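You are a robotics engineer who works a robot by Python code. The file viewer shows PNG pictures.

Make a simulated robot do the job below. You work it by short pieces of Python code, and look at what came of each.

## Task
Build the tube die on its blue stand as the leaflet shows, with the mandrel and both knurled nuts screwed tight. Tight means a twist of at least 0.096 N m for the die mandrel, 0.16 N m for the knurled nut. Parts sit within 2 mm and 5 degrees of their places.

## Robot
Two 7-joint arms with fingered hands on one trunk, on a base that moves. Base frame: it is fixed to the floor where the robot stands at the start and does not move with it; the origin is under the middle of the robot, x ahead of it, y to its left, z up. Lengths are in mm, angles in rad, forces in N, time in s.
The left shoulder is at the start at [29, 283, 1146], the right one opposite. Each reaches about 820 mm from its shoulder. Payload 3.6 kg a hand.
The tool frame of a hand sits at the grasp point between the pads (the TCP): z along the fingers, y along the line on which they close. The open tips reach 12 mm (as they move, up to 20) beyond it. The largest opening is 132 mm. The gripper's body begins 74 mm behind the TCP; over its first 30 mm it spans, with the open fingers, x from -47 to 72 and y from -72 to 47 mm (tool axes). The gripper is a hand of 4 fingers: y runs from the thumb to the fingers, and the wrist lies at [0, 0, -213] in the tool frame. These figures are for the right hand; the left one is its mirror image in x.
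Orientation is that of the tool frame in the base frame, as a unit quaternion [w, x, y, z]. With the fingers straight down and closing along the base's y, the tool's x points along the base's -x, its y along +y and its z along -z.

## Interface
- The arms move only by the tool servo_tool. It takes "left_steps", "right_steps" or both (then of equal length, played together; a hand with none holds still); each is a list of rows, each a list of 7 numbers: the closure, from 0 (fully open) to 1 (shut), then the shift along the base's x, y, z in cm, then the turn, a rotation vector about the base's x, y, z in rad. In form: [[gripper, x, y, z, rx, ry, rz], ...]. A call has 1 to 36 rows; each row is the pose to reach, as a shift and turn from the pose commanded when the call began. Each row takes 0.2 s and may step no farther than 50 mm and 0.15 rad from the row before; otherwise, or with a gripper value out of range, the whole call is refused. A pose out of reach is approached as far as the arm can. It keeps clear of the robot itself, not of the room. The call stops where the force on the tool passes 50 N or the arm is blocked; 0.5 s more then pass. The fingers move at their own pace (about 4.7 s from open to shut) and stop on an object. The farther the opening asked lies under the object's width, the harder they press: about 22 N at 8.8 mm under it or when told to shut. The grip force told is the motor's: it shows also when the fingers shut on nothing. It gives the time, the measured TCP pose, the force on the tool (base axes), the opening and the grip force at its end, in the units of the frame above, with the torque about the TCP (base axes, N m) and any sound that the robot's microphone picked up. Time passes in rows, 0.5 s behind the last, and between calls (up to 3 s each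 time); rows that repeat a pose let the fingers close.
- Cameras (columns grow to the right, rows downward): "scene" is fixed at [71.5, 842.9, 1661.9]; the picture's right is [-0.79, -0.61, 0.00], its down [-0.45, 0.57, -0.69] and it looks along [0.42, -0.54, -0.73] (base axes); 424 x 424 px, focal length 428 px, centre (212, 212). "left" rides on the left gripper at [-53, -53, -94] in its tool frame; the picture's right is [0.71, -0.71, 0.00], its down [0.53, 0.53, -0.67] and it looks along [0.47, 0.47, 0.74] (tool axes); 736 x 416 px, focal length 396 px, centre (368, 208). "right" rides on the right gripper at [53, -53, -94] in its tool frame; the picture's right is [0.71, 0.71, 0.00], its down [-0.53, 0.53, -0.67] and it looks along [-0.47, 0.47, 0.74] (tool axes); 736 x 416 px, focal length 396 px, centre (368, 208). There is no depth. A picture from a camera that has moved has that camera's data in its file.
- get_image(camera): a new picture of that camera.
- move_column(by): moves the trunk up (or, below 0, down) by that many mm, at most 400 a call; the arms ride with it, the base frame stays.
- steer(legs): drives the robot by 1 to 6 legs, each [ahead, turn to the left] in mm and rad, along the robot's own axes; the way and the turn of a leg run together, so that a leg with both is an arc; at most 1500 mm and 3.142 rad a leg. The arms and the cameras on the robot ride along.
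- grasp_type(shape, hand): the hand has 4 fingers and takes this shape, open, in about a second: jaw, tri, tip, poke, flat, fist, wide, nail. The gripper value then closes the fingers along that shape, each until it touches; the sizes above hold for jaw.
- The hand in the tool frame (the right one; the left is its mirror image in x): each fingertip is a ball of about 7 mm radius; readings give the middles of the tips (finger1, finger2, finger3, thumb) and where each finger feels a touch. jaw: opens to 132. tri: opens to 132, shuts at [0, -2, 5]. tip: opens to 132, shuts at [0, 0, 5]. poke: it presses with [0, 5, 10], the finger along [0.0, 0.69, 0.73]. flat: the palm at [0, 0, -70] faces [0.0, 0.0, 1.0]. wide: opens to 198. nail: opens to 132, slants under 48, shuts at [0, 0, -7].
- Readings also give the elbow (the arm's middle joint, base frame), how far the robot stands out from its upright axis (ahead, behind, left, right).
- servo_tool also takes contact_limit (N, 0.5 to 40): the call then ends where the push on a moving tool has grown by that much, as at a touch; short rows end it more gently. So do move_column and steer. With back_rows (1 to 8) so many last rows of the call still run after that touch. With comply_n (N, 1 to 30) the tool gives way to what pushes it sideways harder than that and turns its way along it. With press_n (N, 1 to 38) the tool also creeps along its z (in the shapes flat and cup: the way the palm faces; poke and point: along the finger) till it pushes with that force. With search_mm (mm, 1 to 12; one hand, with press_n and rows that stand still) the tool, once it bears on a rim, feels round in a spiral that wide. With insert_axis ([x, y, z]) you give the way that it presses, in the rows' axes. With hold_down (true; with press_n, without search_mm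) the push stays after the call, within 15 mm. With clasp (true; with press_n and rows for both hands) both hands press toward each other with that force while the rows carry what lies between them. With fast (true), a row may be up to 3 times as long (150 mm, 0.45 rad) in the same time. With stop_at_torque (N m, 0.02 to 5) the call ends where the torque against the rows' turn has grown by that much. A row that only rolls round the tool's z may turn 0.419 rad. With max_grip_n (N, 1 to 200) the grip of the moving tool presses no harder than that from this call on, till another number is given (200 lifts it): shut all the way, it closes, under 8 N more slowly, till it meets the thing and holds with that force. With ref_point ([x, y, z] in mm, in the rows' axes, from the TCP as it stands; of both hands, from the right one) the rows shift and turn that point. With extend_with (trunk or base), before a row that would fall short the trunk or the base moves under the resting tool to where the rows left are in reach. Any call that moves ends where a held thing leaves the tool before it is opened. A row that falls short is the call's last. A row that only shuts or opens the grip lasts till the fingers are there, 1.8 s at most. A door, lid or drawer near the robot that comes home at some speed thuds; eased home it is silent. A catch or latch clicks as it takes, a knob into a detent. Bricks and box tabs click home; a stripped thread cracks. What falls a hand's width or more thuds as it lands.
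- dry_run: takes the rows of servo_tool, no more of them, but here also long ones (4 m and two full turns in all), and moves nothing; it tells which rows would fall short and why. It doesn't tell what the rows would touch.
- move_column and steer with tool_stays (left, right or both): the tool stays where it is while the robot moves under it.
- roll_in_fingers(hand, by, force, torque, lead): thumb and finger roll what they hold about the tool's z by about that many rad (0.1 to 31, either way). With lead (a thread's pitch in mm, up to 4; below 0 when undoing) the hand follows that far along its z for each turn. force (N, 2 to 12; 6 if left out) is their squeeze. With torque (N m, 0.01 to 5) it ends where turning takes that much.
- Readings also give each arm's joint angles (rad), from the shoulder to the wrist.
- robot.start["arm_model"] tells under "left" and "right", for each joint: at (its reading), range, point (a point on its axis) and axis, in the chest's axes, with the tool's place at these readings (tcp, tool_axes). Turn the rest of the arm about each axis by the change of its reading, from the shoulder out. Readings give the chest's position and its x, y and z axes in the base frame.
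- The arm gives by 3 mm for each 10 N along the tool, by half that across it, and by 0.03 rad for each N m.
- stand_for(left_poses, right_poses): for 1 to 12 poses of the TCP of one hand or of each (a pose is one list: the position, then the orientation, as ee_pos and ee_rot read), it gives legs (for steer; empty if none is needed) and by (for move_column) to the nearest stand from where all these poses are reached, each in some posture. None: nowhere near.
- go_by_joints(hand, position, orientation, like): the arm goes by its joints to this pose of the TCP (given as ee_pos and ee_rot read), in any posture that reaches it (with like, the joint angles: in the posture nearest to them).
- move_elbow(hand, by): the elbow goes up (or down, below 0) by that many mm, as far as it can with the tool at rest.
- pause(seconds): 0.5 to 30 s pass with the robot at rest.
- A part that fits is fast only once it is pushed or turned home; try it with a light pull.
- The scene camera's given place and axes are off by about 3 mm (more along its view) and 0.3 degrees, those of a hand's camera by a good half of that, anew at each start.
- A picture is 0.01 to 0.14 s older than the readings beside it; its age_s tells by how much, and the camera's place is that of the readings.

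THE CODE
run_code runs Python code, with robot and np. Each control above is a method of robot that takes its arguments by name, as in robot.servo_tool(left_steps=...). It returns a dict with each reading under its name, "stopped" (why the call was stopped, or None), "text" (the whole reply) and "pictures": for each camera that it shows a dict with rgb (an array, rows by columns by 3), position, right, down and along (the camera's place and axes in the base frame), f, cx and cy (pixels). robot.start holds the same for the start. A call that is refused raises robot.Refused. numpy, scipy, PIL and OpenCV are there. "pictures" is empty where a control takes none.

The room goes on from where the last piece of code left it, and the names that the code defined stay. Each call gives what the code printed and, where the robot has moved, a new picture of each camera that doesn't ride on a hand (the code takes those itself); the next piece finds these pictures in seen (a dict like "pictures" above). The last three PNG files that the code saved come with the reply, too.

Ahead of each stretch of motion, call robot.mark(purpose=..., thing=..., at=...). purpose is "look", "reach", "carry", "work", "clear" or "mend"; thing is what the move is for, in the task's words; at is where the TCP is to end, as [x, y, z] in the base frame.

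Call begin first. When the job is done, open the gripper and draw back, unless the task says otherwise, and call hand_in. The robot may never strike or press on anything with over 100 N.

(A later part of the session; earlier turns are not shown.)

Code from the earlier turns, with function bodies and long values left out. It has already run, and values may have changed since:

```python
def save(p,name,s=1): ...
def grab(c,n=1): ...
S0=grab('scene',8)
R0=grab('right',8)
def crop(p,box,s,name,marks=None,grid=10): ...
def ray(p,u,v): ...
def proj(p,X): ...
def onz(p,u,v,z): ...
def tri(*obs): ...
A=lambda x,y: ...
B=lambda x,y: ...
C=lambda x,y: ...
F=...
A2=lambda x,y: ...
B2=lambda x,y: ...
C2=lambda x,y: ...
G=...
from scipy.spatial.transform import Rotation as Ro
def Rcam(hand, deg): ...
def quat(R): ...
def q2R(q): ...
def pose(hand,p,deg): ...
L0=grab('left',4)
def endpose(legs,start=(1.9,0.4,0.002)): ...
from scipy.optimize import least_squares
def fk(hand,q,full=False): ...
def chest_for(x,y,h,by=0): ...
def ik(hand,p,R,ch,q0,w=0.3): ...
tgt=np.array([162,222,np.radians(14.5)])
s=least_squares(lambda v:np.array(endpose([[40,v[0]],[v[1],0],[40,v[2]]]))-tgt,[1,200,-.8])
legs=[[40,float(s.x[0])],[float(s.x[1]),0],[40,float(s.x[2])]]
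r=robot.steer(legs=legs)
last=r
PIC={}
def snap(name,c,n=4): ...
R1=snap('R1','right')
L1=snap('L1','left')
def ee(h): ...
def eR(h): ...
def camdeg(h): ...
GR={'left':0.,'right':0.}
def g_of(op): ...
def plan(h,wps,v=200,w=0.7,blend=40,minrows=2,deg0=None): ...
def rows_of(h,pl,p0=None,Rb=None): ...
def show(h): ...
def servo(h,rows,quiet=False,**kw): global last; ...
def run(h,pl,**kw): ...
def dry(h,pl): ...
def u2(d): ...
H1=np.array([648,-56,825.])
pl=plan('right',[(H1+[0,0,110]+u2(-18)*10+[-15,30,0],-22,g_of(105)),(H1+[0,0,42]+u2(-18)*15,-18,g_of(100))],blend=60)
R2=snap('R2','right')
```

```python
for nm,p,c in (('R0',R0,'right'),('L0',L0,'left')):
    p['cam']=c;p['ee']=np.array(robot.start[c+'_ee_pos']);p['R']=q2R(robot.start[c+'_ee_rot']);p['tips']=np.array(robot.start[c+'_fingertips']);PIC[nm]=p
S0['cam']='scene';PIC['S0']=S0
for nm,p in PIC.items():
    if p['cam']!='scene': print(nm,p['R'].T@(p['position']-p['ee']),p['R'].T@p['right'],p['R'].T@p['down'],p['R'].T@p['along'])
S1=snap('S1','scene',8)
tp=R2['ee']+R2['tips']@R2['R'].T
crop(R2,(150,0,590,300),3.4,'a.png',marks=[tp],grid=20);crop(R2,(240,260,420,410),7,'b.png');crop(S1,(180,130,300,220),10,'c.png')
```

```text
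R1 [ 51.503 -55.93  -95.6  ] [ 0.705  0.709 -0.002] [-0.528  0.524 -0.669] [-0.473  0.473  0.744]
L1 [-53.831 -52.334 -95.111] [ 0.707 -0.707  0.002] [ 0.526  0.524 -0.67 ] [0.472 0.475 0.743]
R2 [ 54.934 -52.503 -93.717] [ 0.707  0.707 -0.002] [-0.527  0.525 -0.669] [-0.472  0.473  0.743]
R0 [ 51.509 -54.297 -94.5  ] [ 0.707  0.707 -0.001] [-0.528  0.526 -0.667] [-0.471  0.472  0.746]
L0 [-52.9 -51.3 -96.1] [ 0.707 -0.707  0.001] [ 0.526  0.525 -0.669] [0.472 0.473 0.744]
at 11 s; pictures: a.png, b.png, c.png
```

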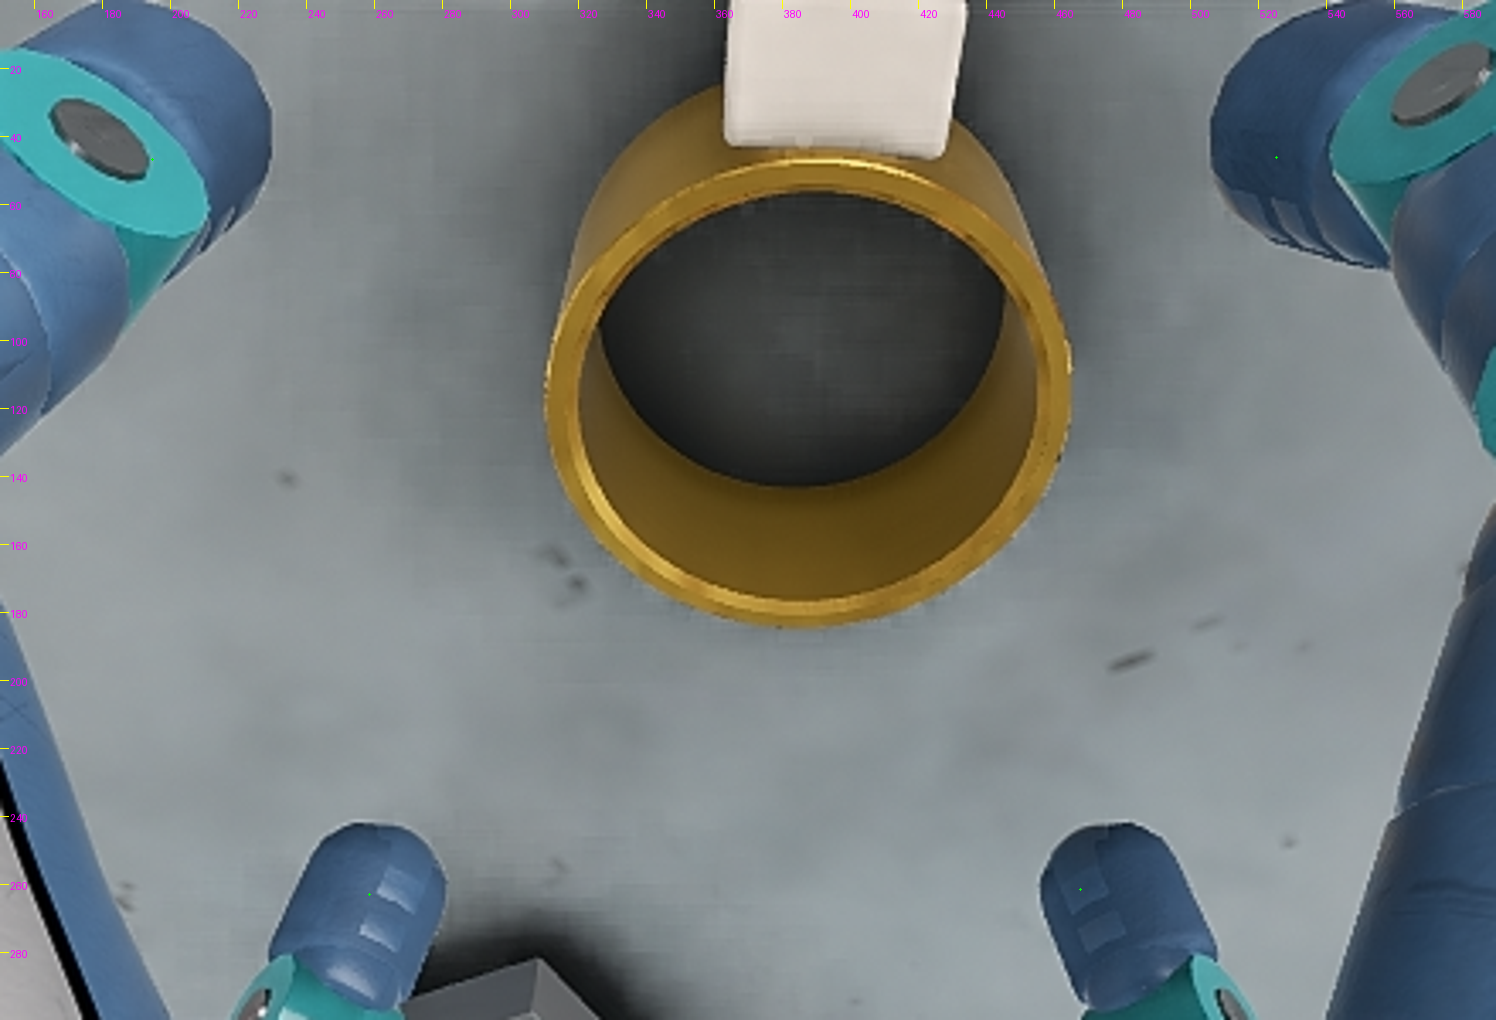

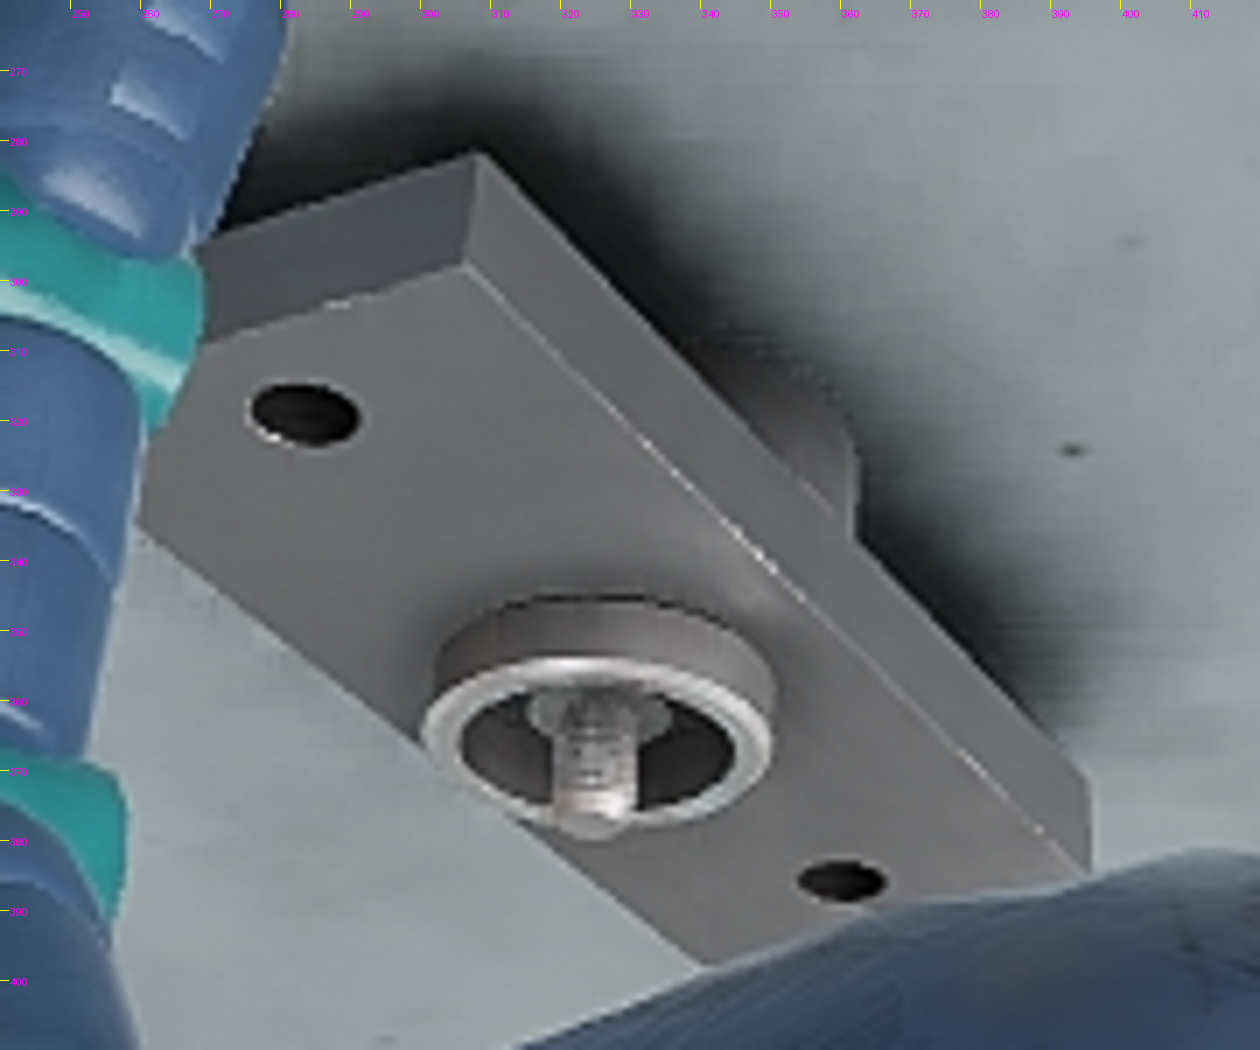

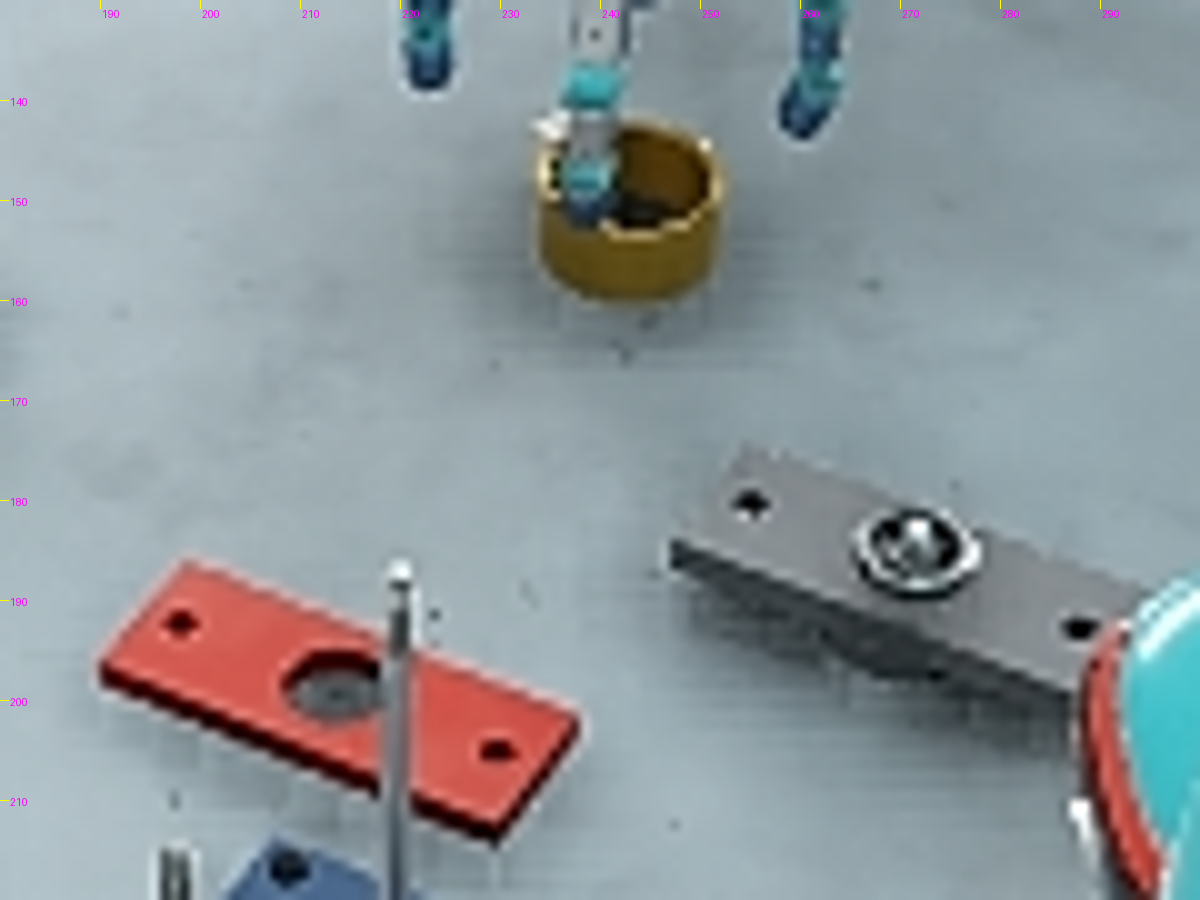

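```python
OBS={}
def nameof(p): return [k for k,v in PIC.items() if v is p][0]
def ob(k,*os):
    for p,u,v in os: OBS.setdefault(k,{})[nameof(p)]=(u,v)
def at(p,box,s): return lambda x,y:(p,box[0]+x/s,box[1]+y/s)
for d in (F,G):
    for k,v in d.items():
        if k not in('screen','c_fr','sp_c4'): ob(k,*v)
a=at(R1,(410,0),8);ob('w1',a(508,62));ob('w2',a(76,383));ob('mandrel',a(515,645));ob('screen',a(662,837),A2(990,549));ob('w3',a(563,1088),A2(846,611));ob('w4',a(957,848),A2(1017,708))
ob('ridge1',a(468,888));ob('ridge1',A2(951,498)) if False else OBS.pop('ridge1');ob('ridge3',a(526,965),A2(911,537));ob('ridge4',a(848,768),A2(1047,609))
a=at(R1,(0,0),2);ob('nut2',a(741,498.5));ob('spot1',a(702,376.5));ob('spot2',a(758.5,370));ob('rodL',a(578,117));ob('body',a(649,402));ob('spot4',a(778,298),A2(683,356));ob('spot5',a(861,281),A2(762,472),B2(450,772));ob('breaker',a(806,412.5),A2(438,480))
a=at(R2,(240,260),7);s1=at(S1,(180,130),10)
ob('sp_h2',a(303,414));ob('sp_h1',a(843,881),C(474,230),s1(1079,628));ob('sp_c4',a(463,263),C(114,603));ob('sp_c1',a(1090,872),C(380,93));ob('spot6',a(1073,450),C(217,184))
ob('spot7',(R2,150+1130/3.4,661/3.4),s1(872,284));ob('spot8',(R2,150+577/3.4,584/3.4),s1(627,356));ob('bolt_nr',(R2,24,343.5))
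def mount0(h):
    sg=1 if h=='right' else -1
    t=np.array([53*sg,-53,-94.]);al=np.array([-53*sg,53,83.6]);al/=np.linalg.norm(al);ri=np.array([1,sg,0])/2**.5
    return t,np.stack([ri,np.cross(al,ri),al],1)
rv=lambda v:Ro.from_rotvec(v).as_matrix()
TOOLOBS=[('right',(-57.2,0,5),(262,261.5),1.5),('right',(0,57.2,5),(475,261.5),1.5),('right',(0,-57.2,5),(200,40),4),('right',(57.2,0,5),(535.5,40),4)]
PT={};CAL={}
def BA(verbose=True):
    for p in PIC.values():
        if 'raw' not in p: p['raw']=(p['position'].copy(),np.stack([p['right'],p['down'],p['along']],1))
    used={n for o in OBS.values() for n in o}
    hp=[n for n,p in PIC.items() if p['cam']!='scene'];ks=[k for k in OBS if len(OBS[k])>1]
    X0=np.array([PT[k] if k in PT else tri(*[(PIC[n],*uv) for n,uv in OBS[k].items()])[0] for k in ks])
    off={'scene':0,'right':6,'left':18};n0=30;n1=n0+6*len(hp)
    byp={n:([i for i,k in enumerate(ks) if n in OBS[k]],np.array([OBS[k][n] for k in ks if n in OBS[k]])) for n in PIC}
    def cams(x):
        out={};res=[]
        for n,p in PIC.items():
            c=p['cam'];o=off[c]
            if c=='scene': out[n]=(p['raw'][0]+x[:3],rv(x[3:6]/1000)@p['raw'][1]);continue
            j=n0+6*hp.index(n);t,M=mount0(c);Rt=rv(x[j+3:j+6]/1000)@p['R']
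            pos=p['ee']+x[j:j+3]+Rt@(t+x[o:o+3]);Rc=Rt@rv(x[o+3:o+6]/1000)@M;out[n]=(pos,Rc)
            E=rv(x[o+9:o+12]/1000)@p['raw'][1]@Rc.T
            res+=[x[j:j+3]/.5,x[j+3:j+6]/2,(p['raw'][0]+x[o+6:o+9]-pos)/.5,np.array([E[2,1]-E[1,2],E[0,2]-E[2,0],E[1,0]-E[0,1]])/2/.002]
        return out,res
    def f(x,rep=False):
        cs,res=cams(x);X=X0+x[n1:].reshape(-1,3)
        res+=[x[:3]/4,x[3:6]/6]+[x[o:o+12]/np.repeat([2,8,2,4],3) for o in (6,18)]
        for n,(ii,uv) in byp.items():
            if not ii: continue
            p=PIC[n];Y=(X[ii]-cs[n][0])@cs[n][1];e=Y[:,:2]/Y[:,2:]*p['f']+[p['cx'],p['cy']]-uv
            res.append((e/np.hypot(.35,.15*p['f']/Y[:,2:])).ravel())
            if rep: print(n,'rms %.2f'%np.sqrt((e**2).mean()),[(ks[i],w.round(1).tolist()) for i,w in zip(ii,e) if np.abs(w).max()>1.2])
        for c,P_,uv,sg in TOOLOBS:
            o=off[c];t,M=mount0(c);Y=(np.array(P_)-t-x[o:o+3])@(rv(x[o+3:o+6]/1000)@M);e=Y[:2]/Y[2]*396.4+[368,208]-uv;res.append(e/sg)
            if rep: print(' tool',c,e.round(1))
        return np.concatenate(res)
    s=least_squares(f,np.zeros(n1+3*len(ks)),loss='soft_l1',f_scale=2,max_nfev=25);x=s.x
    if verbose: f(x,True);print('scene',x[:6].round(1),'right',x[6:18].round(1),'left',x[18:30].round(1))
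    for n,(pos,Rc) in cams(x)[0].items(): p=PIC[n];p['position']=pos;p['right'],p['down'],p['along']=Rc.T
    for k,X in zip(ks,X0+x[n1:].reshape(-1,3)): PT[k]=X
    CAL.update(scene=x[:6],right=x[6:18],left=x[18:30])
BA()
for k,v in PT.items(): print(k,v.round(1))
```

```text
R1 rms 0.28 []
R2 rms 0.20 []
R0 rms 5.63 [('bolt_nr', [-0.7, 35.1]), ('spot5', [30.0, -9.1])]
S0 rms 3.66 [('bolt_nr', [-31.2, 6.5])]
S1 rms 0.30 []
 tool right [-1.7  0.4]
 tool right [1.2 0.6]
 tool right [-1.   0.2]
 tool right [2.9 0.6]
scene [-1.5  7.7  4.  -8.3 -0.5  3.2] right [-0.9  0.7  2.  -0.1 -1.  -1.  -1.3  2.6 -2.9 -0.9 -2.8  2.3] left [ 0.2  0.3 -0.8 -1.8  0.2 -0.  -0.5 -1.  -0.8 -0.8 -0.3 -0. ]
bolt_nr [537.2 271.6 794.2]
bolt_fr [564.4 227.7 813.5]
bolt_nl [455.2 361.6 813.4]
bolt_fl [543.1 375.1 812.5]
rodR [517.1 242.7 960.8]
rodL [502.9 346.1 960.3]
adap [509.1 294.1 851.3]
adap_floor [510.  294.8 844. ]
c_nr [468.2 202.4 810.4]
c_nl [443.1 370.6 809.2]
c_fl [551.4 387.2 810.7]
c_nl_bot [442.8 370.5 796.6]
bush [408.1 224.  827.9]
red_h1 [550.4 150.3 805.7]
red_h2 [653.7 165.4 806.2]
red_c1 [541.5 123.7 805.9]
red_c2 [533.2 173.6 805.4]
red_c3 [662.5 192.5 805.6]
red_c4 [669.2 142.9 806.1]
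sp_h2 [543.8  33.5 822. ]
sp_c3 [555.   60.  818.6]
nut1 [345.5 369.6 811. ]
nut2 [636.7 716.6 810.5]
body [628.5 566.1 842.2]
mandrel [380.5 483.9 867.5]
w1 [352.1 438.8 801.8]
w2 [421.1 449.2 801.9]
spot1 [602.8 595.1 795. ]
spot2 [561.9 610.8 795.1]
spot3 [410.7 329.1 795.2]
screen [370.  553.9 814.4]
w3 [398.7 598.5 802.4]
w4 [328.8 587.3 801.6]
ridge3 [396.1 566.8 811.6]
ridge4 [341.1 557.9 812.4]
spot4 [519.2 560.1 795.2]
spot5 [462.8 575.9 796.2]
breaker [545.  655.6 810.3]
sp_h1 [440.5  18.3 821.7]
sp_c4 [559.7  10.9 821.7]
sp_c1 [432.4  -8.  821. ]
spot6 [479.6 -20.4 798.2]
spot7 [585.3 -98.7 797.6]
spot8 [625.5 -22.4 797.3]
at 11 s; pictures: none, as the robot has not moved
```

```python
OBS['bolt_fr']['R2']=OBS['bolt_nr'].pop('R2');OBS['spot4']['R0']=OBS['spot5'].pop('R0');PT.pop('bolt_nr')
BA()
for k in ['bolt_nr','bolt_fr','bolt_nl','bolt_fl','rodR','rodL','adap','spot1','spot3','spot6','spot7','spot8','sp_h1','sp_h2']: print(k,PT[k].round(1))
from scipy.ndimage import map_coordinates,gaussian_filter
def circ(c,r,n=72,a0=0,a1=360):
    t=np.radians(np.linspace(a0,a1,n,endpoint=False));return np.array(c)+r*np.stack([np.cos(t),np.sin(t),0*t],1)
def fitc(pts,z):
    X=np.array([onz(*q,z) for q in pts])[:,:2]
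    s=least_squares(lambda v:np.linalg.norm(X-v[:2],axis=1)-v[2],np.r_[X.mean(0),X.std(0).max()*1.4],loss='soft_l1',f_scale=.2)
    return np.r_[s.x[:2],z].round(2),round(s.x[2],2),round(float(np.sqrt((s.fun**2).mean())),2)
a=at(R2,(150,0),3.4)
bot=[a(*q) for q in [(599,325),(622,395),(700,467),(795,488),(900,462),(975,390),(1004,305)]]
top=[a(*q) for q in [(578,395),(603,310),(690,222),(810,191),(930,222),(1010,305),(1038,400),(990,520),(805,600),(640,535)]]
out=[a(*q) for q in [(544,395),(1072,400),(805,629),(620,555),(990,560)]]
print('bot',fitc(bot,798.5))
for z in (824,826,828,830): print(fitc(top,z),fitc(out,z))
for z in (826,828):
    T=[onz(*a(*q),z) for q in [(724,143),(945,158),(728,0),(968,0)]];print(np.round(T,1))
```

```text
R1 rms 0.25 []
R2 rms 0.11 []
R0 rms 0.14 []
S0 rms 0.17 []
S1 rms 0.13 []
 tool right [-0.9 -0.6]
 tool right [ 0.6 -0.7]
 tool right [0.2 0.9]
 tool right [1.1 0.7]
scene [-0.7  1.6  1.7 -6.9 -1.8  3.7] right [-0.5  0.4  1.3 -1.5 -1.2  0.3 -1.2  2.2 -1.8  1.  -2.1  0.7] left [ 0.2  0.3 -0.8 -2.1  0.3 -0.1 -0.5 -1.  -0.8 -0.5 -0.2 -0. ]
bolt_nr [475.9 214.7 816.8]
bolt_fr [563.4 227.9 816.9]
bolt_nl [454.1 360.7 817.8]
bolt_fl [541.6 374.1 816.9]
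rodR [515.9 242.3 963.8]
rodL [501.6 345.3 963.6]
adap [507.8 293.5 855.1]
spot1 [600.4 592.4 800.4]
spot3 [409.9 328.4 799.6]
spot6 [479.4 -19.4 799.4]
spot7 [585.3 -98.4 798.9]
spot8 [625.9 -22.1 798.8]
sp_h1 [440.4  19.4 823.3]
sp_h2 [543.8  34.4 823.3]
bot (array([656.15, -65.7 , 798.5 ]), np.float64(25.88), 0.08)
(array([656.03, -65.73, 824.  ]), np.float64(25.93), 0.3) (array([655.39, -65.65, 824.  ]), np.float64(29.87), 0.36)
(array([657.16, -65.99, 826.  ]), np.float64(25.55), 0.29) (array([656.53, -65.91, 826.  ]), np.float64(29.43), 0.36)
(array([658.29, -66.24, 828.  ]), np.float64(25.17), 0.29) (array([657.67, -66.17, 828.  ]), np.float64(28.99), 0.35)
(array([659.42, -66.5 , 830.  ]), np.float64(24.78), 0.28) (array([658.81, -66.43, 830.  ]), np.float64(28.55), 0.35)
[[688.7 -66.8 826. ]
 [680.6 -86.9 826. ]
 [700.7 -71.2 826. ]
 [693.9 -91.9 826. ]]
[[689.4 -67.1 828. ]
 [681.4 -86.9 828. ]
 [701.1 -71.4 828. ]
 [694.4 -91.8 828. ]]
at 11 s; pictures: none, as the robot has not moved
```

```python
def calib(p):
    c=p['cam'];x=CAL[c]
    p['raw']=(p['position'].copy(),np.stack([p['right'],p['down'],p['along']],1))
    if c=='scene': pos,Rc=p['raw'][0]+x[:3],rv(x[3:6]/1000)@p['raw'][1]
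    else:
        t,M=mount0(c);Ra=p['R']@rv(x[3:6]/1000)@M;Rb=rv(x[9:12]/1000)@p['raw'][1]
        Rc=Ro.from_matrix([Ra,Rb]).mean().as_matrix();pos=(p['ee']+p['R']@(t+x[:3])+p['raw'][0]+x[6:9])/2
        print('  raw-ee offset',(p['raw'][0]-p['ee']-p['R']@t).round(1),(Ro.from_matrix(p['raw'][1]@(p['R']@M).T).as_rotvec()*1000).round(1))
    p['position']=pos;p['right'],p['down'],p['along']=Rc.T
    return p
_snap=snap
def snap(name,c,n=4): return calib(_snap(name,c,n))
def still(g,n): return [[g,0,0,0,0,0,0]]*n
H1=np.array([656.5,-65.8,820.])
robot.mark(purpose='reach',thing='band heater',at=H1.tolist())
run('right',plan('right',[(H1+[0,0,25],-21,g_of(85)),(H1,-21,g_of(76))],v=100,blend=12))
servo('right',still(g_of(48),3),max_grip_n=15)
R3=snap('R3','right');save(R3,'a.png',2)
```

```text
right t 12.7 stop None | pos [657.7, -67.0, 820.3] cam -20.8 zaxis [ 0.004 -0.005 -1.   ] F [0.0, 0.7, 0.4] T [0.02, 0.01, 0.01] open 70.1 gf 0.0
   tips [[40.6, 0.4, 4.5], [-0.5, 40.2, 5.2], [-40.2, -0.3, 4.3], [0.1, -43.0, 4.4]] q [0.812, 1.379, -1.068, 1.885, 1.4, -1.279, -2.597] chest z 1146.6
   > right joints allow a turn about the tool's z of: [5.585, -0.349]
right t 13.8 stop None | pos [657.7, -67.1, 820.1] cam -20.8 zaxis [ 0.004 -0.005 -1.   ] F [-0.2, -0.9, 1.6] T [0.03, 0.01, 0.01] open 54.7 gf 14.9
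   tips [[32.6, 0.1, 3.2], [-0.8, 32.3, 5.6], [-33.0, 0.4, 5.0], [0.3, -33.7, 3.9]] q [0.812, 1.379, -1.068, 1.885, 1.4, -1.279, -2.599] chest z 1146.6
   > left_mean force: [-0.14, 0.06, 0.12]
   > right_mean force: [0.0, -0.01, 0.13]
   > right_touch: [[29.0, 0.8, 4.6], [-0.9, 28.8, 4.2], [-29.0, -0.8, 4.5], [0.4, -28.9, 3.9]]
   > right joints allow a turn about the tool's z of: [5.585, -0.349]
  raw-ee offset [ 0.6 -0.8  1. ] [-0.1  1.3 -1.4]
at 14 s; pictures: scene, a.png
```

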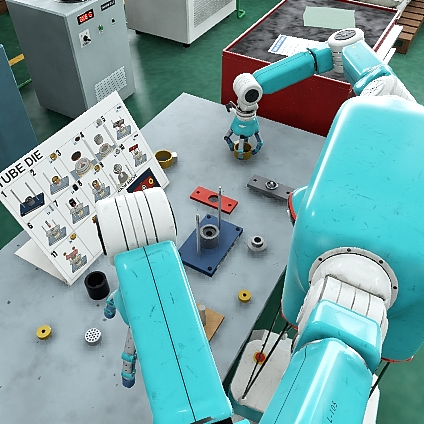

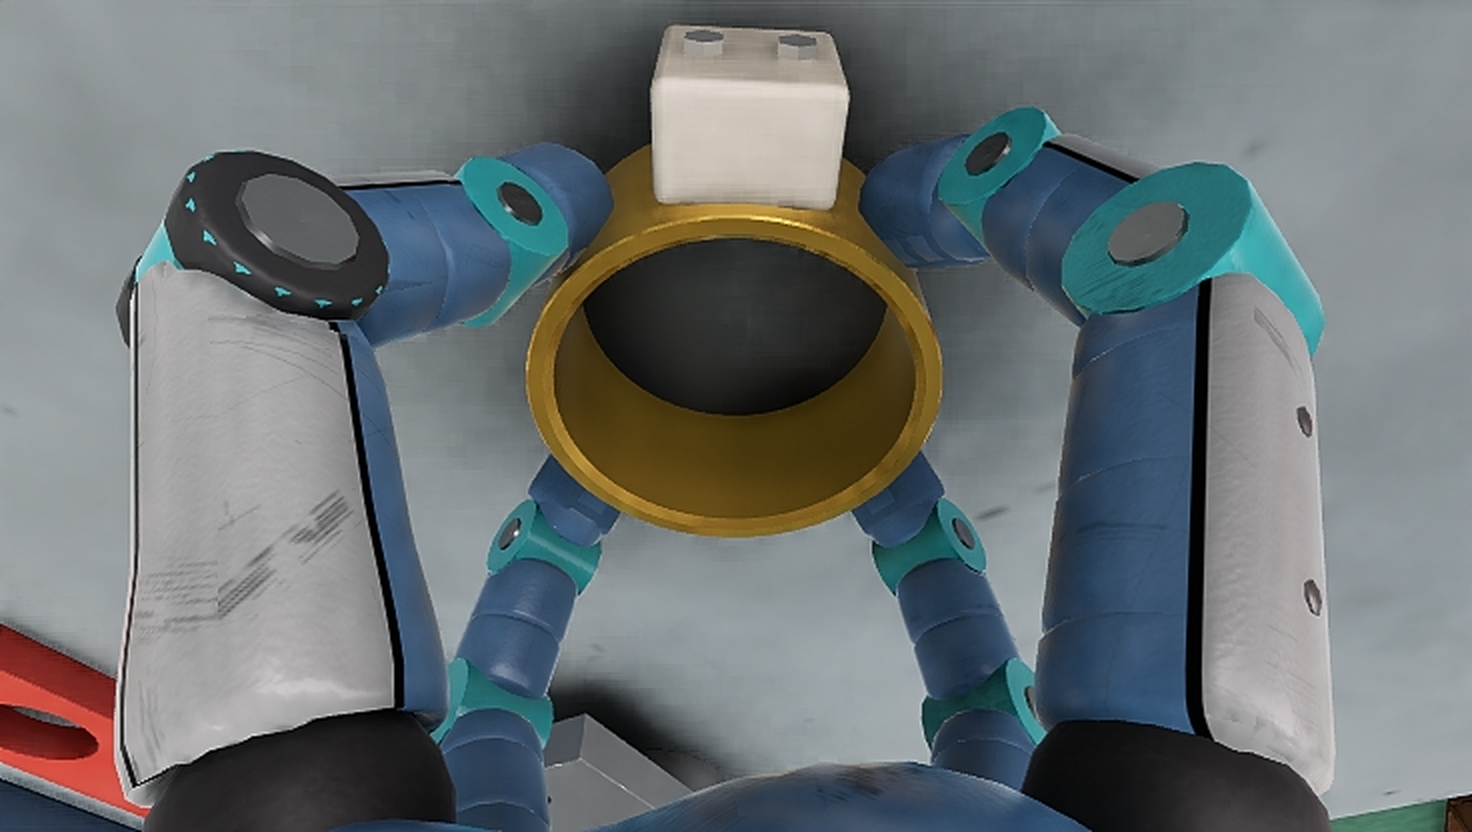

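```python
CMD={'right':[np.array([657.0,-66.6,819.8]),Ro.from_matrix([eR('right'),Rcam('right',-21)@R2['R'].T@Rcam('right',-18)]).mean().as_matrix()],'left':[ee('left'),eR('left')]}
def cdeg(h,R):
    v=R@np.array([53 if h=='right' else -53,-53,0]);return np.degrees(np.arctan2(v[1],v[0]))
def plan(h,wps,v=200,w=0.7,blend=40,minrows=2,deg0=None,level=True):
    p0,R0_=CMD[h];d0=cdeg(h,R0_)
    if deg0 is None: deg0=-150 if h=='right' else 10
    d0+=360*round((deg0-d0)/360)
    K=[np.r_[p0,d0,GR[h]]]
    for p,d,g in wps: K.append(np.r_[p,K[-1][3] if d is None else d,K[-1][4] if g is None else g])
    K=np.array(K);D=[K[0]]
    for i in range(1,len(K)-1):
        la=np.linalg.norm(K[i,:3]-K[i-1,:3]);lb=np.linalg.norm(K[i+1,:3]-K[i,:3])
        b=blend[i-1] if isinstance(blend,(list,tuple)) else blend
        a=K[i]+(K[i-1]-K[i])*min(b/max(la,1e-6),.5);c=K[i]+(K[i+1]-K[i])*min(b/max(lb,1e-6),.5)
        for t in np.linspace(0,1,15): D.append((1-t)**2*a+2*t*(1-t)*K[i]+t*t*c)
    D.append(K[-1]);D=np.array(D);dd=np.diff(D,axis=0)
    dt=np.maximum(np.linalg.norm(dd[:,:3],axis=1)/v,np.abs(np.radians(dd[:,3]))/w)+1e-9
    T=np.r_[0,np.cumsum(dt)];n=max(minrows,int(np.ceil(T[-1]/0.2+2)))
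    sp=np.minimum(1,np.minimum(np.arange(1,n+1),np.arange(n,0,-1))/3);s=np.cumsum(sp)/sp.sum()
    tilt=Ro.from_matrix(R0_@Rcam(h,d0).T).as_rotvec();out=[]
    for u in s:
        k=[np.interp(u*T[-1],T,D[:,j]) for j in range(5)]
        out.append((k[4],np.array(k[:3]),rv(tilt*((1-u) if level else 1))@Rcam(h,k[3])))
    return out
def rows_of(h,pl):
    p0,Rb=CMD[h]
    return [[float(g)]+[float(x) for x in (p-p0)/10]+[float(x) for x in Ro.from_matrix(R@Rb.T).as_rotvec()] for g,p,R in pl]
def sync(h): CMD[h]=[ee(h),eR(h)]
def book(h,rows,kw):
    GR[h]=rows[-1][0];p,R=CMD[h];p=p+10*np.array(rows[-1][1:4]);R=rv(rows[-1][4:7])@R
    if last['stopped'] or any(k in kw for k in('press_n','comply_n')) or np.linalg.norm(p-ee(h))>5: sync(h);return
    if np.linalg.norm(rows[-1][1:4])>8:
        p=p+.4*(ee(h)-p);R=rv(.4*Ro.from_matrix(eR(h)@R.T).as_rotvec())@R
    CMD[h]=[p,R]
def servo(h,rows,quiet=False,**kw):
    global last
    last=robot.servo_tool(**{h+'_steps':rows},**kw);book(h,rows,kw)
    if not quiet or last['stopped']: show(h);print('   cmd',CMD[h][0].round(1))
    return last
def run(h,pl,**kw):
    while pl:
        a,pl=pl[:36],pl[36:]
        r=servo(h,rows_of(h,a),**kw)
        if r['stopped']: break
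    return r
ST=np.array([508.6,294.0,0]);YAW=8.5;FR=YAW-180
Z=lambda z:np.array([0,0,float(z)])
robot.mark(purpose='carry',thing='band heater',at=(ST+Z(833)).tolist())
pl=plan('right',[(H1+Z(90),-30,None),((545,190,1025),-150,None),(ST+Z(1025),FR,None),(ST+Z(890),FR,None)],blend=[40,50,30])
if dry('right',pl): run('right',pl)
R4=snap('R4','right');save(R4,'a.png',2)
```

```text
25 rows: every row is in reach
right t 19.3 stop None | pos [509.0, 293.6, 892.5] cam -171.5 zaxis [ 0.  0. -1.] F [0.4, 0.3, -1.5] T [0.0, -0.06, -0.03] open 54.7 gf 15.5
   tips [[32.6, 0.1, 3.2], [-0.8, 32.3, 5.6], [-33.0, 0.4, 5.0], [0.3, -33.7, 3.9]] q [1.412, 0.466, -1.318, 1.871, 1.424, -1.539, 1.002] chest z 1146.2
   > right_touch: [[28.4, 1.3, 4.0], [-0.1, 27.4, 4.8], [-28.4, -1.0, 4.9], [0.6, -28.8, 4.0]]
   > right joints allow a turn about the tool's z of: [2.094, -4.014]
   cmd [508.8 293.8 891. ]
  raw-ee offset [ 1.  -1.1 -0.4] [-1.9 -2.5  0.3]
at 19 s; pictures: scene, a.png
```

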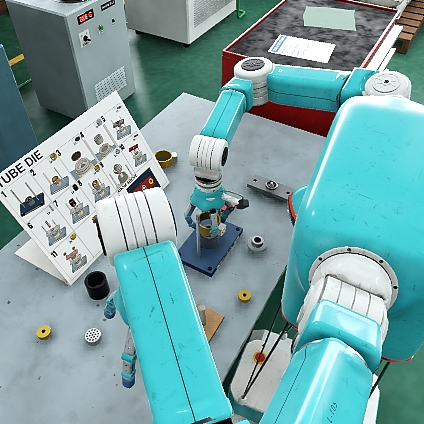

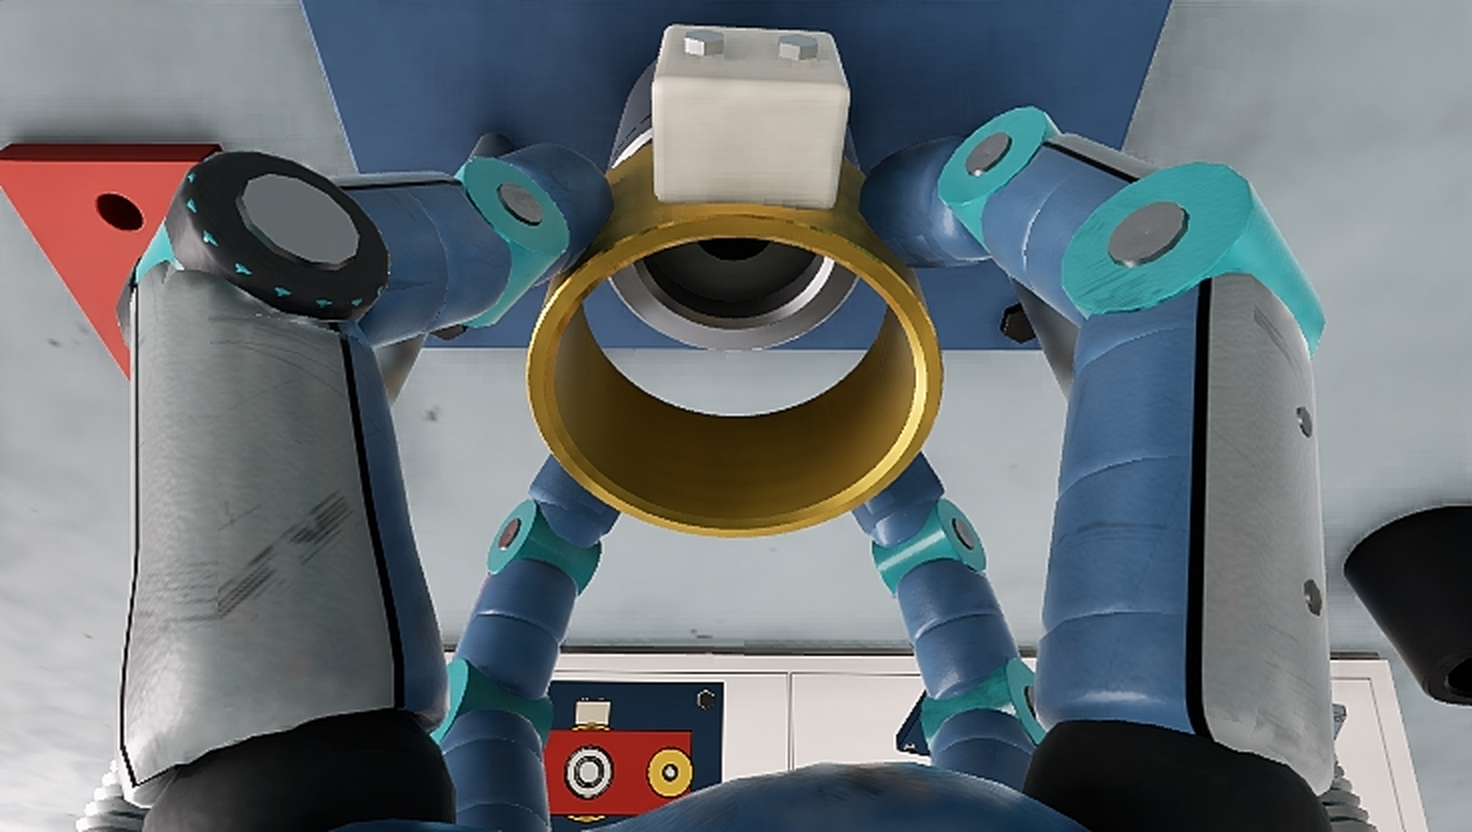

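```python
def edgefit(p,c,r,arcs,span=1.2,sign=0,fixr=False,ch=None,it=2,ret=False):
    """fit a level circle at height c[2] to the picture's edges; arcs in degrees from the camera's side"""
    g=p['rgb'].astype(float);g=g.mean(2) if ch is None else g@np.array(ch,float);g=gaussian_filter(g,.6)
    c=np.array(c,float);d=p['position']-c;a0=np.degrees(np.arctan2(d[1],d[0]))
    for _ in range(it):
        pts=[]
        for lo,hi in arcs:
            for a_ in np.arange(lo,hi,3.):
                rr=r+np.linspace(-span,span,41);X=c+rr[:,None]*u2(a0+a_);uv=proj(p,X)
                v=map_coordinates(g,[uv[:,1]-.5,uv[:,0]-.5],order=3,prefilter=False,mode='nearest');dv=np.gradient(v);dv=np.abs(dv) if sign==0 else sign*dv
                i=dv.argmax()
                if 0<i<40: pts.append(X[i])
        X=np.array(pts)[:,:2]
        s=least_squares(lambda v:np.linalg.norm(X-v[:2],axis=1)-(r if fixr else v[2]),np.r_[c[:2],r],loss='cauchy',f_scale=.15)
        c[:2]=s.x[:2];r=r if fixr else s.x[2]
    o=(c.round(2),round(float(r),2),round(float(np.median(np.abs(s.fun))),2),len(X))
    return o+(np.array(pts),) if ret else o
a=at(R4,(0,0),2);ob('red_h1',a(119.5,211.5));ob('bolt_fl',a(1023,323.5));ob('red_c1',a(-1,161)) if False else None
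ob('spot7',at(R3,(0,0),2)(991,513));ob('sp_c4',at(R3,(0,0),2)(579,760))
BA()
for k in ['bolt_nr','bolt_fr','bolt_nl','bolt_fl','rodR','rodL','adap','adap_floor','c_nl']: print(k,PT[k].round(1))
print('cam',R4['position'])
for z in (853,855): print('adapter outer',edgefit(R4,ST+Z(z),25,[(115,245),(50,62),(298,310)],span=2))
zt=R4['ee'][2]+5.5
print('ring top',edgefit(R4,ST+Z(zt-.7),29,[(85,275)]),'ring bottom inner',edgefit(R4,ST+Z(zt-25),25.7,[(100,260)],span=2,sign=-1))
T=np.array([onz(*a(*q),zt-2) for q in [(655,203),(836,209),(652,84),(850,91)]]);print(T,np.degrees(np.arctan2(*(T[1]-T[0])[1::-1])),np.degrees(np.arctan2(*(T[3]-T[2])[1::-1])))
crop(R4,(250,0,490,280),4,'a.png',marks=[circ(ST+Z(854),25),circ(ST+Z(zt-25),25.7),circ(ST+Z(zt-.7),29)],grid=20)
```

```text
R1 rms 0.25 []
R2 rms 0.12 []
R0 rms 0.16 []
S0 rms 0.18 []
S1 rms 0.14 []
R3 rms 0.18 []
R4 rms 0.13 []
 tool right [-0.9 -0.7]
 tool right [ 0.4 -0.6]
 tool right [0.7 1.2]
 tool right [0.9 1.4]
scene [-0.7  0.8  1.7 -7.1 -1.5  4. ] right [-0.4  0.2  1.1 -1.3 -1.6 -0.8 -1.1  1.7 -1.6  0.9 -1.5  1.6] left [ 0.2  0.3 -0.8 -2.1  0.3 -0.1 -0.5 -1.  -0.8 -0.5 -0.2 -0. ]
bolt_nr [475.7 214.3 817.3]
bolt_fr [563.2 227.6 817.4]
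bolt_nl [453.9 360.1 818.3]
bolt_fl [541.6 373.5 817.5]
rodR [515.7 241.9 964.1]
rodL [501.4 344.9 963.9]
adap [507.6 293.1 855.6]
adap_floor [508.4 293.7 848.3]
c_nl [441.9 369.1 814.1]
cam [435.109 282.878 984.887]
adapter outer (array([509.6 , 293.13, 853.  ]), 25.45, 0.29, 51)
adapter outer (array([507.91, 293.45, 855.  ]), 25.74, 0.21, 52)
ring top (array([506.83, 293.5 , 897.3 ]), 29.82, 0.3, 56) ring bottom inner (array([509.72, 293.94, 873.  ]), 25.63, 0.01, 54)
[[481.462 279.855 896.   ]
 [478.919 301.792 896.   ]
 [467.382 278.362 896.   ]
 [464.847 300.002 896.   ]] 96.6141967876432 96.68251048986805
at 19 s; pictures: a.png
```

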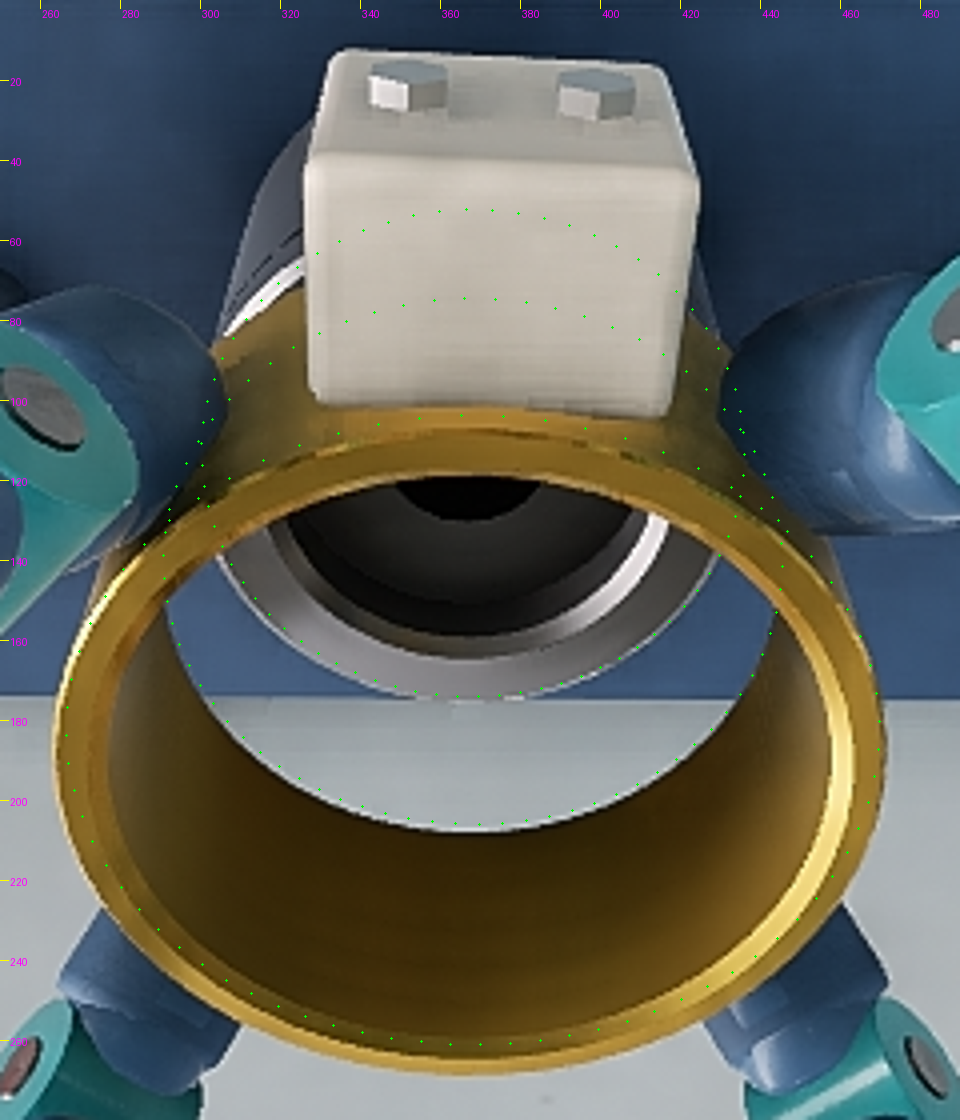

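```python
def rel(h,wps,**kw):
    p,R=CMD[h];d=cdeg(h,R);d+=360*round(((-150 if h=='right' else 10)-d)/360)
    return plan(h,[(p+np.array(dp,float),d+dd,g) for dp,dd,g in wps],level=False,**kw)
run('right',rel('right',[((-.5,-.3,-10),1.9,None),((-.5,-.3,-60),1.9,None)],v=22,blend=3),contact_limit=4)
R5=snap('R5','right');save(R5,'a.png',2)
```

```text
right t 23.0 stop stopped in row 16 (right hand): the force on the tool changed by as much as was asked; the commanded pose now lies on the row's line, as far along as the tool got | pos [510.2, 292.6, 836.5] cam -169.9 zaxis [ 0.002 -0.001 -1.   ] F [0.2, 0.0, -0.9] T [-0.03, 0.02, 0.0] open 54.7 gf 15.1
   tips [[32.6, 0.1, 3.2], [-0.8, 32.3, 5.6], [-33.0, 0.4, 5.0], [0.3, -33.7, 3.9]] q [1.326, 0.431, -1.396, 1.82, 1.314, -1.47, 0.958] chest z 1146.1
   > right_touch: [[28.6, 0.4, 4.2], [-1.0, 27.5, 5.9], [-28.8, -1.8, 5.0], [1.3, -29.3, 4.2]]
   > right joints allow a turn about the tool's z of: [2.269, -4.014]
   > stopped in row 16 (right hand): the force on the tool changed by as much as was asked; the commanded pose now lies on the row's line, as far along as the tool got
   cmd [510.2 292.6 836.5]
  raw-ee offset [-1.3  0.7  0.8] [-0.2 -0.2  0.7]
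at 23 s; pictures: scene, a.png
```

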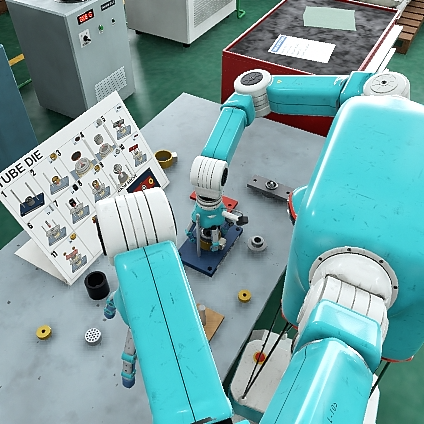

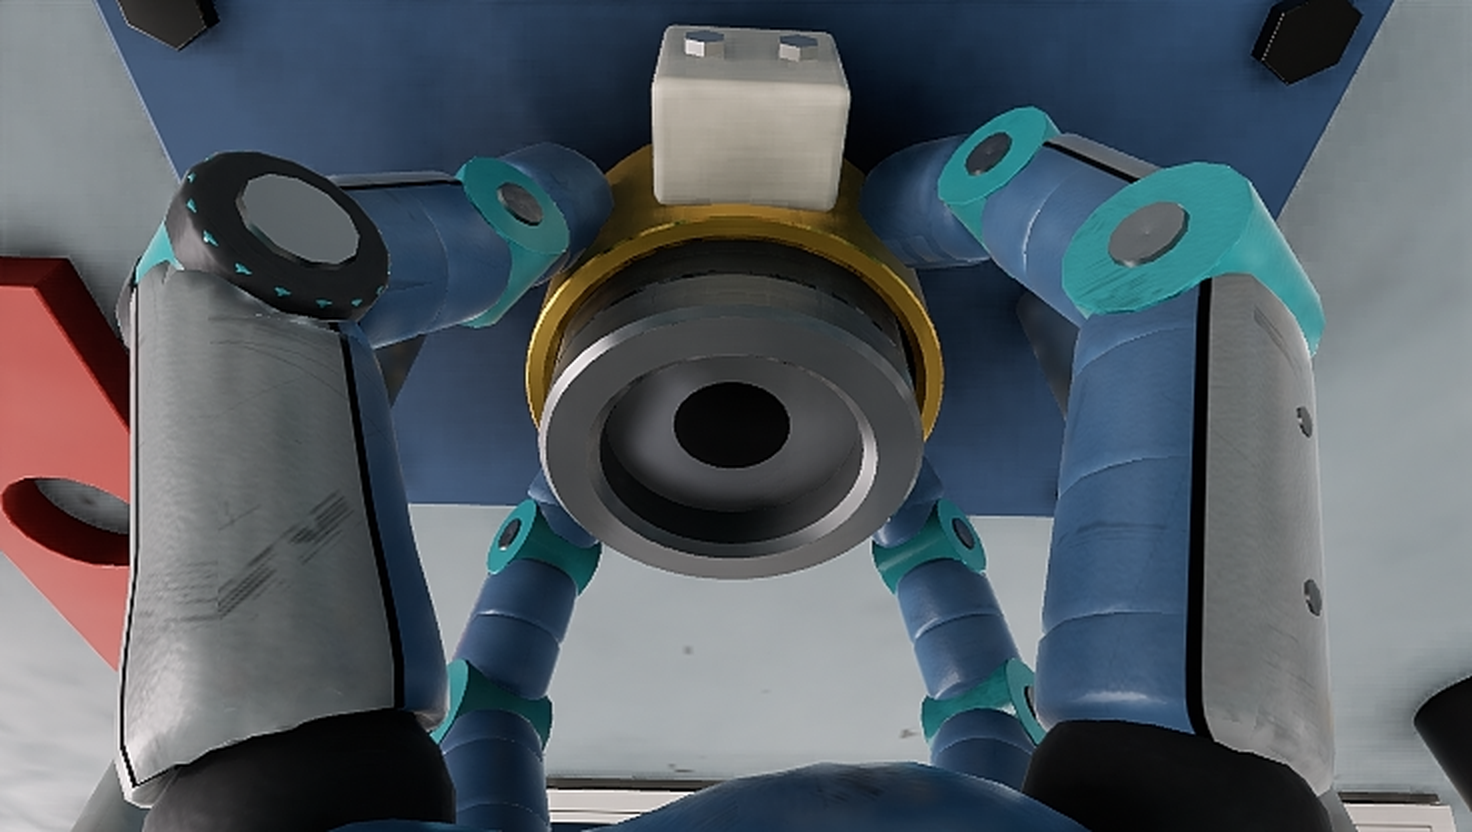

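```python
a=at(R5,(0,0),2);ob('bolt_nl',a(1313,39));ob('spot9',a(688,650),at(R4,(0,0),2)(707,470)) if False else None
ob('spot10',a(682,769),at(R4,(0,0),2)(702,633),(R1,428/2,208.5/2));ob('spot11',a(89,501),s1(338,694))
for nm,r_,z,arcs in [('hole',8,848,[(0,360)]),('recess floor',17.7,848,[(100,260)]),('recess top',17.7,854.7,[(110,170)]),('chamfer top',19,856,[(0,360)]),('outer',25,855,[(90,270)])]:
    o=edgefit(R5,ST+Z(z),r_,arcs,span=1.6,it=1);o=edgefit(R5,o[0],o[1],arcs,span=.6);print(nm,o)
    if nm=='hole': ob('adap_floor',(R5,*proj(R5,o[0])[0]))
    if nm=='chamfer top': ob('adap',(R5,*proj(R5,o[0])[0]))
BA()
for k in ['bolt_nr','bolt_fr','bolt_nl','bolt_fl','rodR','rodL','adap','adap_floor','c_nl','spot10','spot11','spot7']: print(k,PT[k].round(1))
for n,p in PIC.items():
    if p['cam']=='right':
        t,M=mount0('right');print(n,'BA-raw',(p['position']-p['raw'][0]).round(1),'BA-ee',(p['position']-p['ee']-p['R']@(t+CAL['right'][:3])).round(1))
crop(R5,(250,100,490,300),5,'a.png',marks=[circ(PT['adap'],19),circ(PT['adap_floor'],8),circ(PT['adap_floor'],17.7),circ(PT['adap']-Z(1),25)],grid=20)
```

```text
hole (array([509.9, 293.4, 848. ]), 8.17, 0.03, 120)
recess floor (array([507.73, 292.18, 848.  ]), 18.37, 0.19, 29)
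recess top (array([509.55, 293.44, 854.7 ]), 17.7, 0.02, 20)
chamfer top (array([509.93, 293.43, 856.  ]), 19.17, 0.04, 118)
outer (array([510.28, 293.5 , 855.  ]), 25.3, 0.08, 60)
R1 rms 12.17 [('body', [0.1, 1.4]), ('spot10', [-63.0, -32.7])]
R2 rms 0.13 []
R0 rms 0.22 []
S0 rms 0.18 []
S1 rms 0.12 []
R3 rms 0.18 []
R4 rms 0.24 []
R5 rms 0.25 []
 tool right [-1.  -0.6]
 tool right [-0.3 -0.5]
 tool right [0.8 2.3]
 tool right [-0.5  2.5]
scene [ 0.  -3.1  0.9 -5.5 -2.2  4.1] right [-0.   0.1  0.9 -1.  -1.7 -0.6 -0.9  1.2 -1.4  0.6 -1.8  1.4] left [ 0.2  0.3 -0.8 -2.1  0.3 -0.1 -0.5 -1.  -0.8 -0.5 -0.2 -0. ]
bolt_nr [475.8 213.7 818.1]
bolt_fr [563.6 227.  817.8]
bolt_nl [453.7 359.6 820.2]
bolt_fl [541.  372.9 818.7]
rodR [515.6 241.1 964.9]
rodL [501.2 343.5 964.9]
adap [508.  292.9 857.4]
adap_floor [508.4 293.  849.2]
c_nl [442.  368.1 815.3]
spot10 [715.1 311.9 805.1]
spot11 [602.8 152.9 802.4]
spot7 [585.3 -99.1 798.9]
R1 BA-raw [-1.8  1.4 -1.6] BA-ee [ 0.4 -1.1  0.9]
R2 BA-raw [-0.9  1.6 -1. ] BA-ee [-0.3 -0.4 -0.4]
R0 BA-raw [-0.9  1.5 -1.2] BA-ee [0.6 0.1 0.2]
R3 BA-raw [-1.   1.  -1.7] BA-ee [-0.3  0.2  0.2]
R4 BA-raw [-0.7  1.4 -1. ] BA-ee [ 0.2  0.2 -0.5]
R5 BA-raw [-0.1  0.2 -1.8] BA-ee [-1.6  0.8 -0.1]
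at 23 s; pictures: a.png
```

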